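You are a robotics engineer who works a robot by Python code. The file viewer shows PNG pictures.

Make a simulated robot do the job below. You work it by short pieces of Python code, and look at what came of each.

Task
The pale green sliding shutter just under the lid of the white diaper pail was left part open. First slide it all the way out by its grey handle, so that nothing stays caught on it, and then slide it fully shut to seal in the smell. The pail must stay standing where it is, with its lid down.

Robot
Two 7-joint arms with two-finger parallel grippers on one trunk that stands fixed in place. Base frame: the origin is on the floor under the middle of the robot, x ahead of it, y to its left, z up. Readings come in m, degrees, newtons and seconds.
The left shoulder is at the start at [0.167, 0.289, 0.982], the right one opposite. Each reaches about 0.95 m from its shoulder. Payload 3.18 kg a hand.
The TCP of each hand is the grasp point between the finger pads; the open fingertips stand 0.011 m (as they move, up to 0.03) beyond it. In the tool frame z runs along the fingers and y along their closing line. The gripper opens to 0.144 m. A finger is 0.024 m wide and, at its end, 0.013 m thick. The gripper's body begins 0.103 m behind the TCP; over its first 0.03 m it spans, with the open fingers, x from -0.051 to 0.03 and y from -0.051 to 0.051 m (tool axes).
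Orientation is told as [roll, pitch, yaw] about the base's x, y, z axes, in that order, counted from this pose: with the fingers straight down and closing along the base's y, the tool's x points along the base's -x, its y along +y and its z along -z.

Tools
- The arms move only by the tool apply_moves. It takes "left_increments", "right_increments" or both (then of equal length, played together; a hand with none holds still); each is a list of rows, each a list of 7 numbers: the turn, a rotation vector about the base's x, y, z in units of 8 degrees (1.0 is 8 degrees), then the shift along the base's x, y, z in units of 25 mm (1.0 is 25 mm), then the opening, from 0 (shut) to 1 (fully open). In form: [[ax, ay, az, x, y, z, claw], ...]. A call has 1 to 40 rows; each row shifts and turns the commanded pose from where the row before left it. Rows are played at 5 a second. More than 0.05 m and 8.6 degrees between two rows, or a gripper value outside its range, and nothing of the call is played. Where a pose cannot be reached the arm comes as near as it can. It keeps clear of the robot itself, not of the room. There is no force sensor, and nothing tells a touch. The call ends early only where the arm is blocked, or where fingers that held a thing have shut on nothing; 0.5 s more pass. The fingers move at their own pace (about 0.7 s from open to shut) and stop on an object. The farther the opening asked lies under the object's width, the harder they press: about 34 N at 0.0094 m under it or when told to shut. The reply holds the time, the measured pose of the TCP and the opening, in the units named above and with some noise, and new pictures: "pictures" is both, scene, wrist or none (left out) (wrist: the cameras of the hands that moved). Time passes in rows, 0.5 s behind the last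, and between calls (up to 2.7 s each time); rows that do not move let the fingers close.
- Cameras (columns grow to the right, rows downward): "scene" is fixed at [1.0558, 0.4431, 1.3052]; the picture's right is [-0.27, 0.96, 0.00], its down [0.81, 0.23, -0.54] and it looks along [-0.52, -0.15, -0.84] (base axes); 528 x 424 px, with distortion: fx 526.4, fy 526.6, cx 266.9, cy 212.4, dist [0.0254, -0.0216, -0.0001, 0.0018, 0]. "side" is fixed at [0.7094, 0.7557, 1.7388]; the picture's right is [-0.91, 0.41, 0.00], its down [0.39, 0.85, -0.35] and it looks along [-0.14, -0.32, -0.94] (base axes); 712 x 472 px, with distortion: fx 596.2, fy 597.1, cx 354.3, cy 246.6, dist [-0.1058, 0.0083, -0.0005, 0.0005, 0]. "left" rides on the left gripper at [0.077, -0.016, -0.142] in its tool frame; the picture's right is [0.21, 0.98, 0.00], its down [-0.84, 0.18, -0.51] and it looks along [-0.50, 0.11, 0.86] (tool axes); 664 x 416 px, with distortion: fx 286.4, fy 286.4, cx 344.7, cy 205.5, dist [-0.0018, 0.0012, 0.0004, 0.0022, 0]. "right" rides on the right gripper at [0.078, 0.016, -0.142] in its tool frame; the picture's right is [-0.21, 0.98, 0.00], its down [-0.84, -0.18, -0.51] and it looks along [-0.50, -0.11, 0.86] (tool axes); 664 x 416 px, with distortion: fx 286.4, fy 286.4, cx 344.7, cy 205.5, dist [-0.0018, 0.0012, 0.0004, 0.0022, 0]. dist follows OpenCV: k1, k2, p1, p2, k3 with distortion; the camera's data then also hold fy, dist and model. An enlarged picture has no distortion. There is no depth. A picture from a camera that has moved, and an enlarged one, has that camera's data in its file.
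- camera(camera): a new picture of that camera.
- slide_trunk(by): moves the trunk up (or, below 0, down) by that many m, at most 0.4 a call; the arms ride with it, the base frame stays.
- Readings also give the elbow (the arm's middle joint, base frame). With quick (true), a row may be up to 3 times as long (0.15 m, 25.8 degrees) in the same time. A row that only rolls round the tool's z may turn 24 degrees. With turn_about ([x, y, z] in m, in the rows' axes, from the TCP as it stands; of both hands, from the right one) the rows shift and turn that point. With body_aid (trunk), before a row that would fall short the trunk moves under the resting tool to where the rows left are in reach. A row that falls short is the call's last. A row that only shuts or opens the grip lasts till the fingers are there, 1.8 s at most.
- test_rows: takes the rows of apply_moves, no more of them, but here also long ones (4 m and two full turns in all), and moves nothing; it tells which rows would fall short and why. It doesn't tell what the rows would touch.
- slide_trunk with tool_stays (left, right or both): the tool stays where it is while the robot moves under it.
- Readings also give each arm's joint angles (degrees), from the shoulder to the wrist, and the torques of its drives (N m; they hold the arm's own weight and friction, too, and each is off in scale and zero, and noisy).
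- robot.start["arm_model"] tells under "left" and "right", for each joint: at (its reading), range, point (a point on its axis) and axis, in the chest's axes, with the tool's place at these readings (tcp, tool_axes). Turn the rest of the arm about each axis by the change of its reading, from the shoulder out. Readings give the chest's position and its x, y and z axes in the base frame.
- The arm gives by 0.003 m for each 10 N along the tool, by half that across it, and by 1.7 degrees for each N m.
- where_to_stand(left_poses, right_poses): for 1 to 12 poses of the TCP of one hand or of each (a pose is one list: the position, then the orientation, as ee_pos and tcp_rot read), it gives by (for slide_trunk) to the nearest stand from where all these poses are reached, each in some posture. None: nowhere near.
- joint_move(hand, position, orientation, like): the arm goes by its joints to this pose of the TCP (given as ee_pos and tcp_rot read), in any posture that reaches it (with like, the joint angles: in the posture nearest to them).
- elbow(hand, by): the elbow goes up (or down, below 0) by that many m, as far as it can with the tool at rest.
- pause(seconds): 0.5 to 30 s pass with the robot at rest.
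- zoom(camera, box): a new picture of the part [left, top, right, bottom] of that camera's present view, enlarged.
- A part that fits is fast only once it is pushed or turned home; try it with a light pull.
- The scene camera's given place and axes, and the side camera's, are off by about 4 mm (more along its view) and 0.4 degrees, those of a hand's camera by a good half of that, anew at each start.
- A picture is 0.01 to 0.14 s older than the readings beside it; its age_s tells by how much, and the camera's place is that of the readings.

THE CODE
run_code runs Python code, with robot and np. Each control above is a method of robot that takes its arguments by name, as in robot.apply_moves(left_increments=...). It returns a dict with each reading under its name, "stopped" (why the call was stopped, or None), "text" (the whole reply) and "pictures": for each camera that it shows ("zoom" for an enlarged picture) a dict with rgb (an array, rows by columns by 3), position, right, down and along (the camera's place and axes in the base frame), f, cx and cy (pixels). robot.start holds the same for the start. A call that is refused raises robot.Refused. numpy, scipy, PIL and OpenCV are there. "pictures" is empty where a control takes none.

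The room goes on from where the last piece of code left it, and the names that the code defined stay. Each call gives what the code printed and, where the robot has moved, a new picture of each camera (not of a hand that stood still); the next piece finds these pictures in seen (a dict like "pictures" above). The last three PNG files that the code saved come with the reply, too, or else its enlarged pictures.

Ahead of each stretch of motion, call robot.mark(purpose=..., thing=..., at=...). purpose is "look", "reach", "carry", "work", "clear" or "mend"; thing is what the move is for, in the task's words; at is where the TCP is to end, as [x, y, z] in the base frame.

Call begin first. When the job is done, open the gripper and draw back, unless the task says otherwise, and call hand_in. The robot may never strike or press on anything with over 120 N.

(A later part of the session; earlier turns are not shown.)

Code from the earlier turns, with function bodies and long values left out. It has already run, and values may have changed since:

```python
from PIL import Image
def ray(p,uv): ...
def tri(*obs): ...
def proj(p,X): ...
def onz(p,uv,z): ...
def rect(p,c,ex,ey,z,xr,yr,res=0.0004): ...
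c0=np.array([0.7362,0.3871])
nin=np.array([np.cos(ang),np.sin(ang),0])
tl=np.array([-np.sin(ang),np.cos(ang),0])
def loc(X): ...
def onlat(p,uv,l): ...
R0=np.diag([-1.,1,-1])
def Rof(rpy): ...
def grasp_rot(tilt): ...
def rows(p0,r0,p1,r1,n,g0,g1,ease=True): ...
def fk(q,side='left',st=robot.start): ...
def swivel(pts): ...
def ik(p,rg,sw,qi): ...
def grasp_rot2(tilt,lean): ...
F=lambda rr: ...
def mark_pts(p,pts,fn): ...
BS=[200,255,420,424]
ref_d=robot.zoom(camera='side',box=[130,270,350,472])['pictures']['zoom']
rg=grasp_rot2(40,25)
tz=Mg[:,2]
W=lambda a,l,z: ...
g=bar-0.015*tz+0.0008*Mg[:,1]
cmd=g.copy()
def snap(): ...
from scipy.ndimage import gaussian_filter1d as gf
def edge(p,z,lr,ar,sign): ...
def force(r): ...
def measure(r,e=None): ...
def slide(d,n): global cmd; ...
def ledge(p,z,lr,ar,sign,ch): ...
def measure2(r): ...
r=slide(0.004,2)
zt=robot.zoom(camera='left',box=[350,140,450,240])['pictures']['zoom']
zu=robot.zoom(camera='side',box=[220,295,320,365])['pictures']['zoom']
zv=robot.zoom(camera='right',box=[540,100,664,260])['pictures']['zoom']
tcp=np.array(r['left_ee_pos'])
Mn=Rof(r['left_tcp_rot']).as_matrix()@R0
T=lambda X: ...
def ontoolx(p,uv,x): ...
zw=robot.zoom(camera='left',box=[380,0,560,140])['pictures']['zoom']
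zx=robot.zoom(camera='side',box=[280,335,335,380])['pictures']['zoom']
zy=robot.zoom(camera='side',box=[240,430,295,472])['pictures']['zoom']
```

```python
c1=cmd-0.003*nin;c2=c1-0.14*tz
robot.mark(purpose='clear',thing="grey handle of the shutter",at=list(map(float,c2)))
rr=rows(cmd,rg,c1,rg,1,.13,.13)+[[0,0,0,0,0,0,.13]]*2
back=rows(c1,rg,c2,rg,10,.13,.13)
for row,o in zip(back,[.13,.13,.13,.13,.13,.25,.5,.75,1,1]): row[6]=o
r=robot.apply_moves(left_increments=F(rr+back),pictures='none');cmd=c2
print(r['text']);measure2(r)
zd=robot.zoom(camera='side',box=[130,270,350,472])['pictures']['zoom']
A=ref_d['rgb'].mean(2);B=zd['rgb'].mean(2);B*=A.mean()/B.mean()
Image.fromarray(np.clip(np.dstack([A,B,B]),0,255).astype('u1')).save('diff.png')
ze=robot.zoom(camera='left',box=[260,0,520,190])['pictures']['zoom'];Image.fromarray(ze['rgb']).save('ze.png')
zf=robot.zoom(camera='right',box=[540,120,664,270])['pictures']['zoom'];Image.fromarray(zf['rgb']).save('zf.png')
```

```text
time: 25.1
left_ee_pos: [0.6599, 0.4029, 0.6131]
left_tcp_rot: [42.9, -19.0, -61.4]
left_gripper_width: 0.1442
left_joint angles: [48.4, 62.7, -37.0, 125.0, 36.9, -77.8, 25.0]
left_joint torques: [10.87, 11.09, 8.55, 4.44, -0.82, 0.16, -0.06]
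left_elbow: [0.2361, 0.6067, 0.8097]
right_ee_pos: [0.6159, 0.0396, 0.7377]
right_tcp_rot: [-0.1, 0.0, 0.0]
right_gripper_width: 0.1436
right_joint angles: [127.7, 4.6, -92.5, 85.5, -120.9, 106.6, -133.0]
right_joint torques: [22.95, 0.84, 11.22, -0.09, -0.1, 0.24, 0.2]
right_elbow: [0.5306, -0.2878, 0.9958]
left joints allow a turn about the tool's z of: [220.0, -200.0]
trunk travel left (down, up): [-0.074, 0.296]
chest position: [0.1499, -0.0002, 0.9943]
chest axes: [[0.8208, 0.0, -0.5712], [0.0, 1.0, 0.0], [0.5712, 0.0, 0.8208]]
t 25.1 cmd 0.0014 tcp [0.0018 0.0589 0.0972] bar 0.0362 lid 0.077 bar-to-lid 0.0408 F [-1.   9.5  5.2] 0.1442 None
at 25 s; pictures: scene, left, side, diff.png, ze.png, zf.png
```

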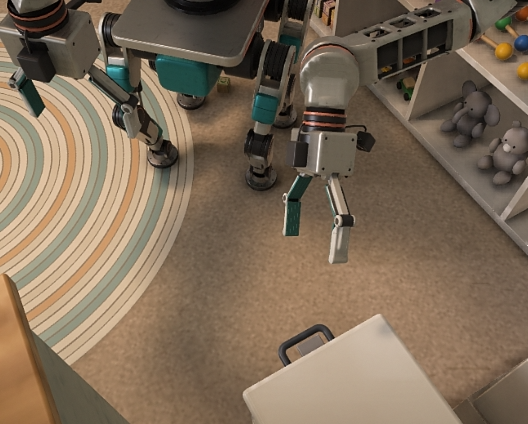

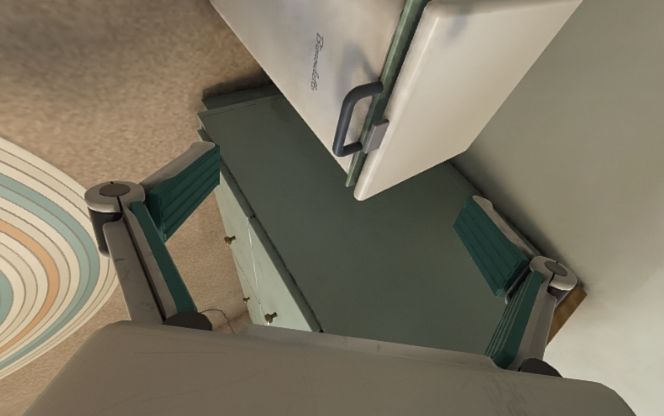

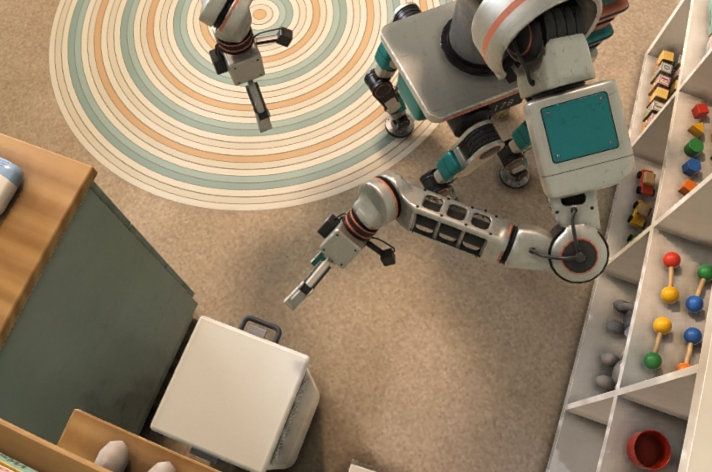

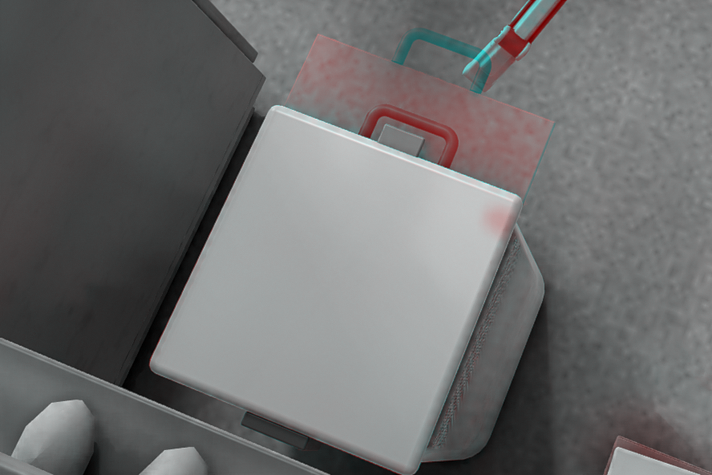

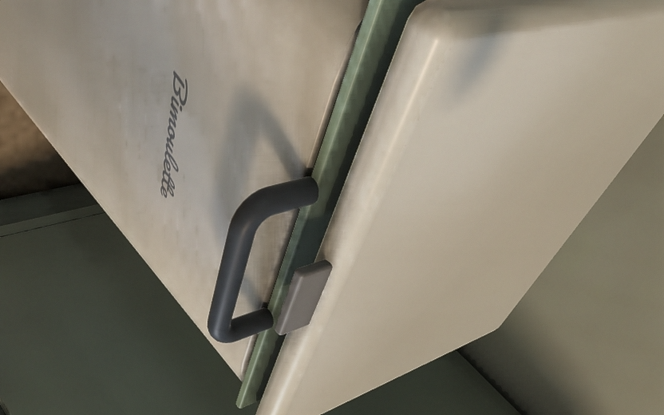

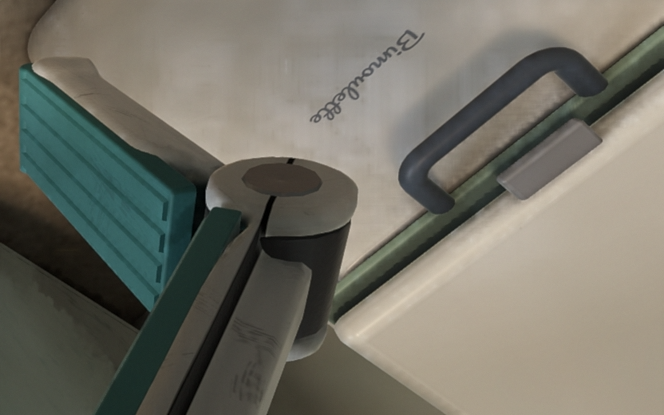

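Request:
hand_in()

```text
Handed in.
```

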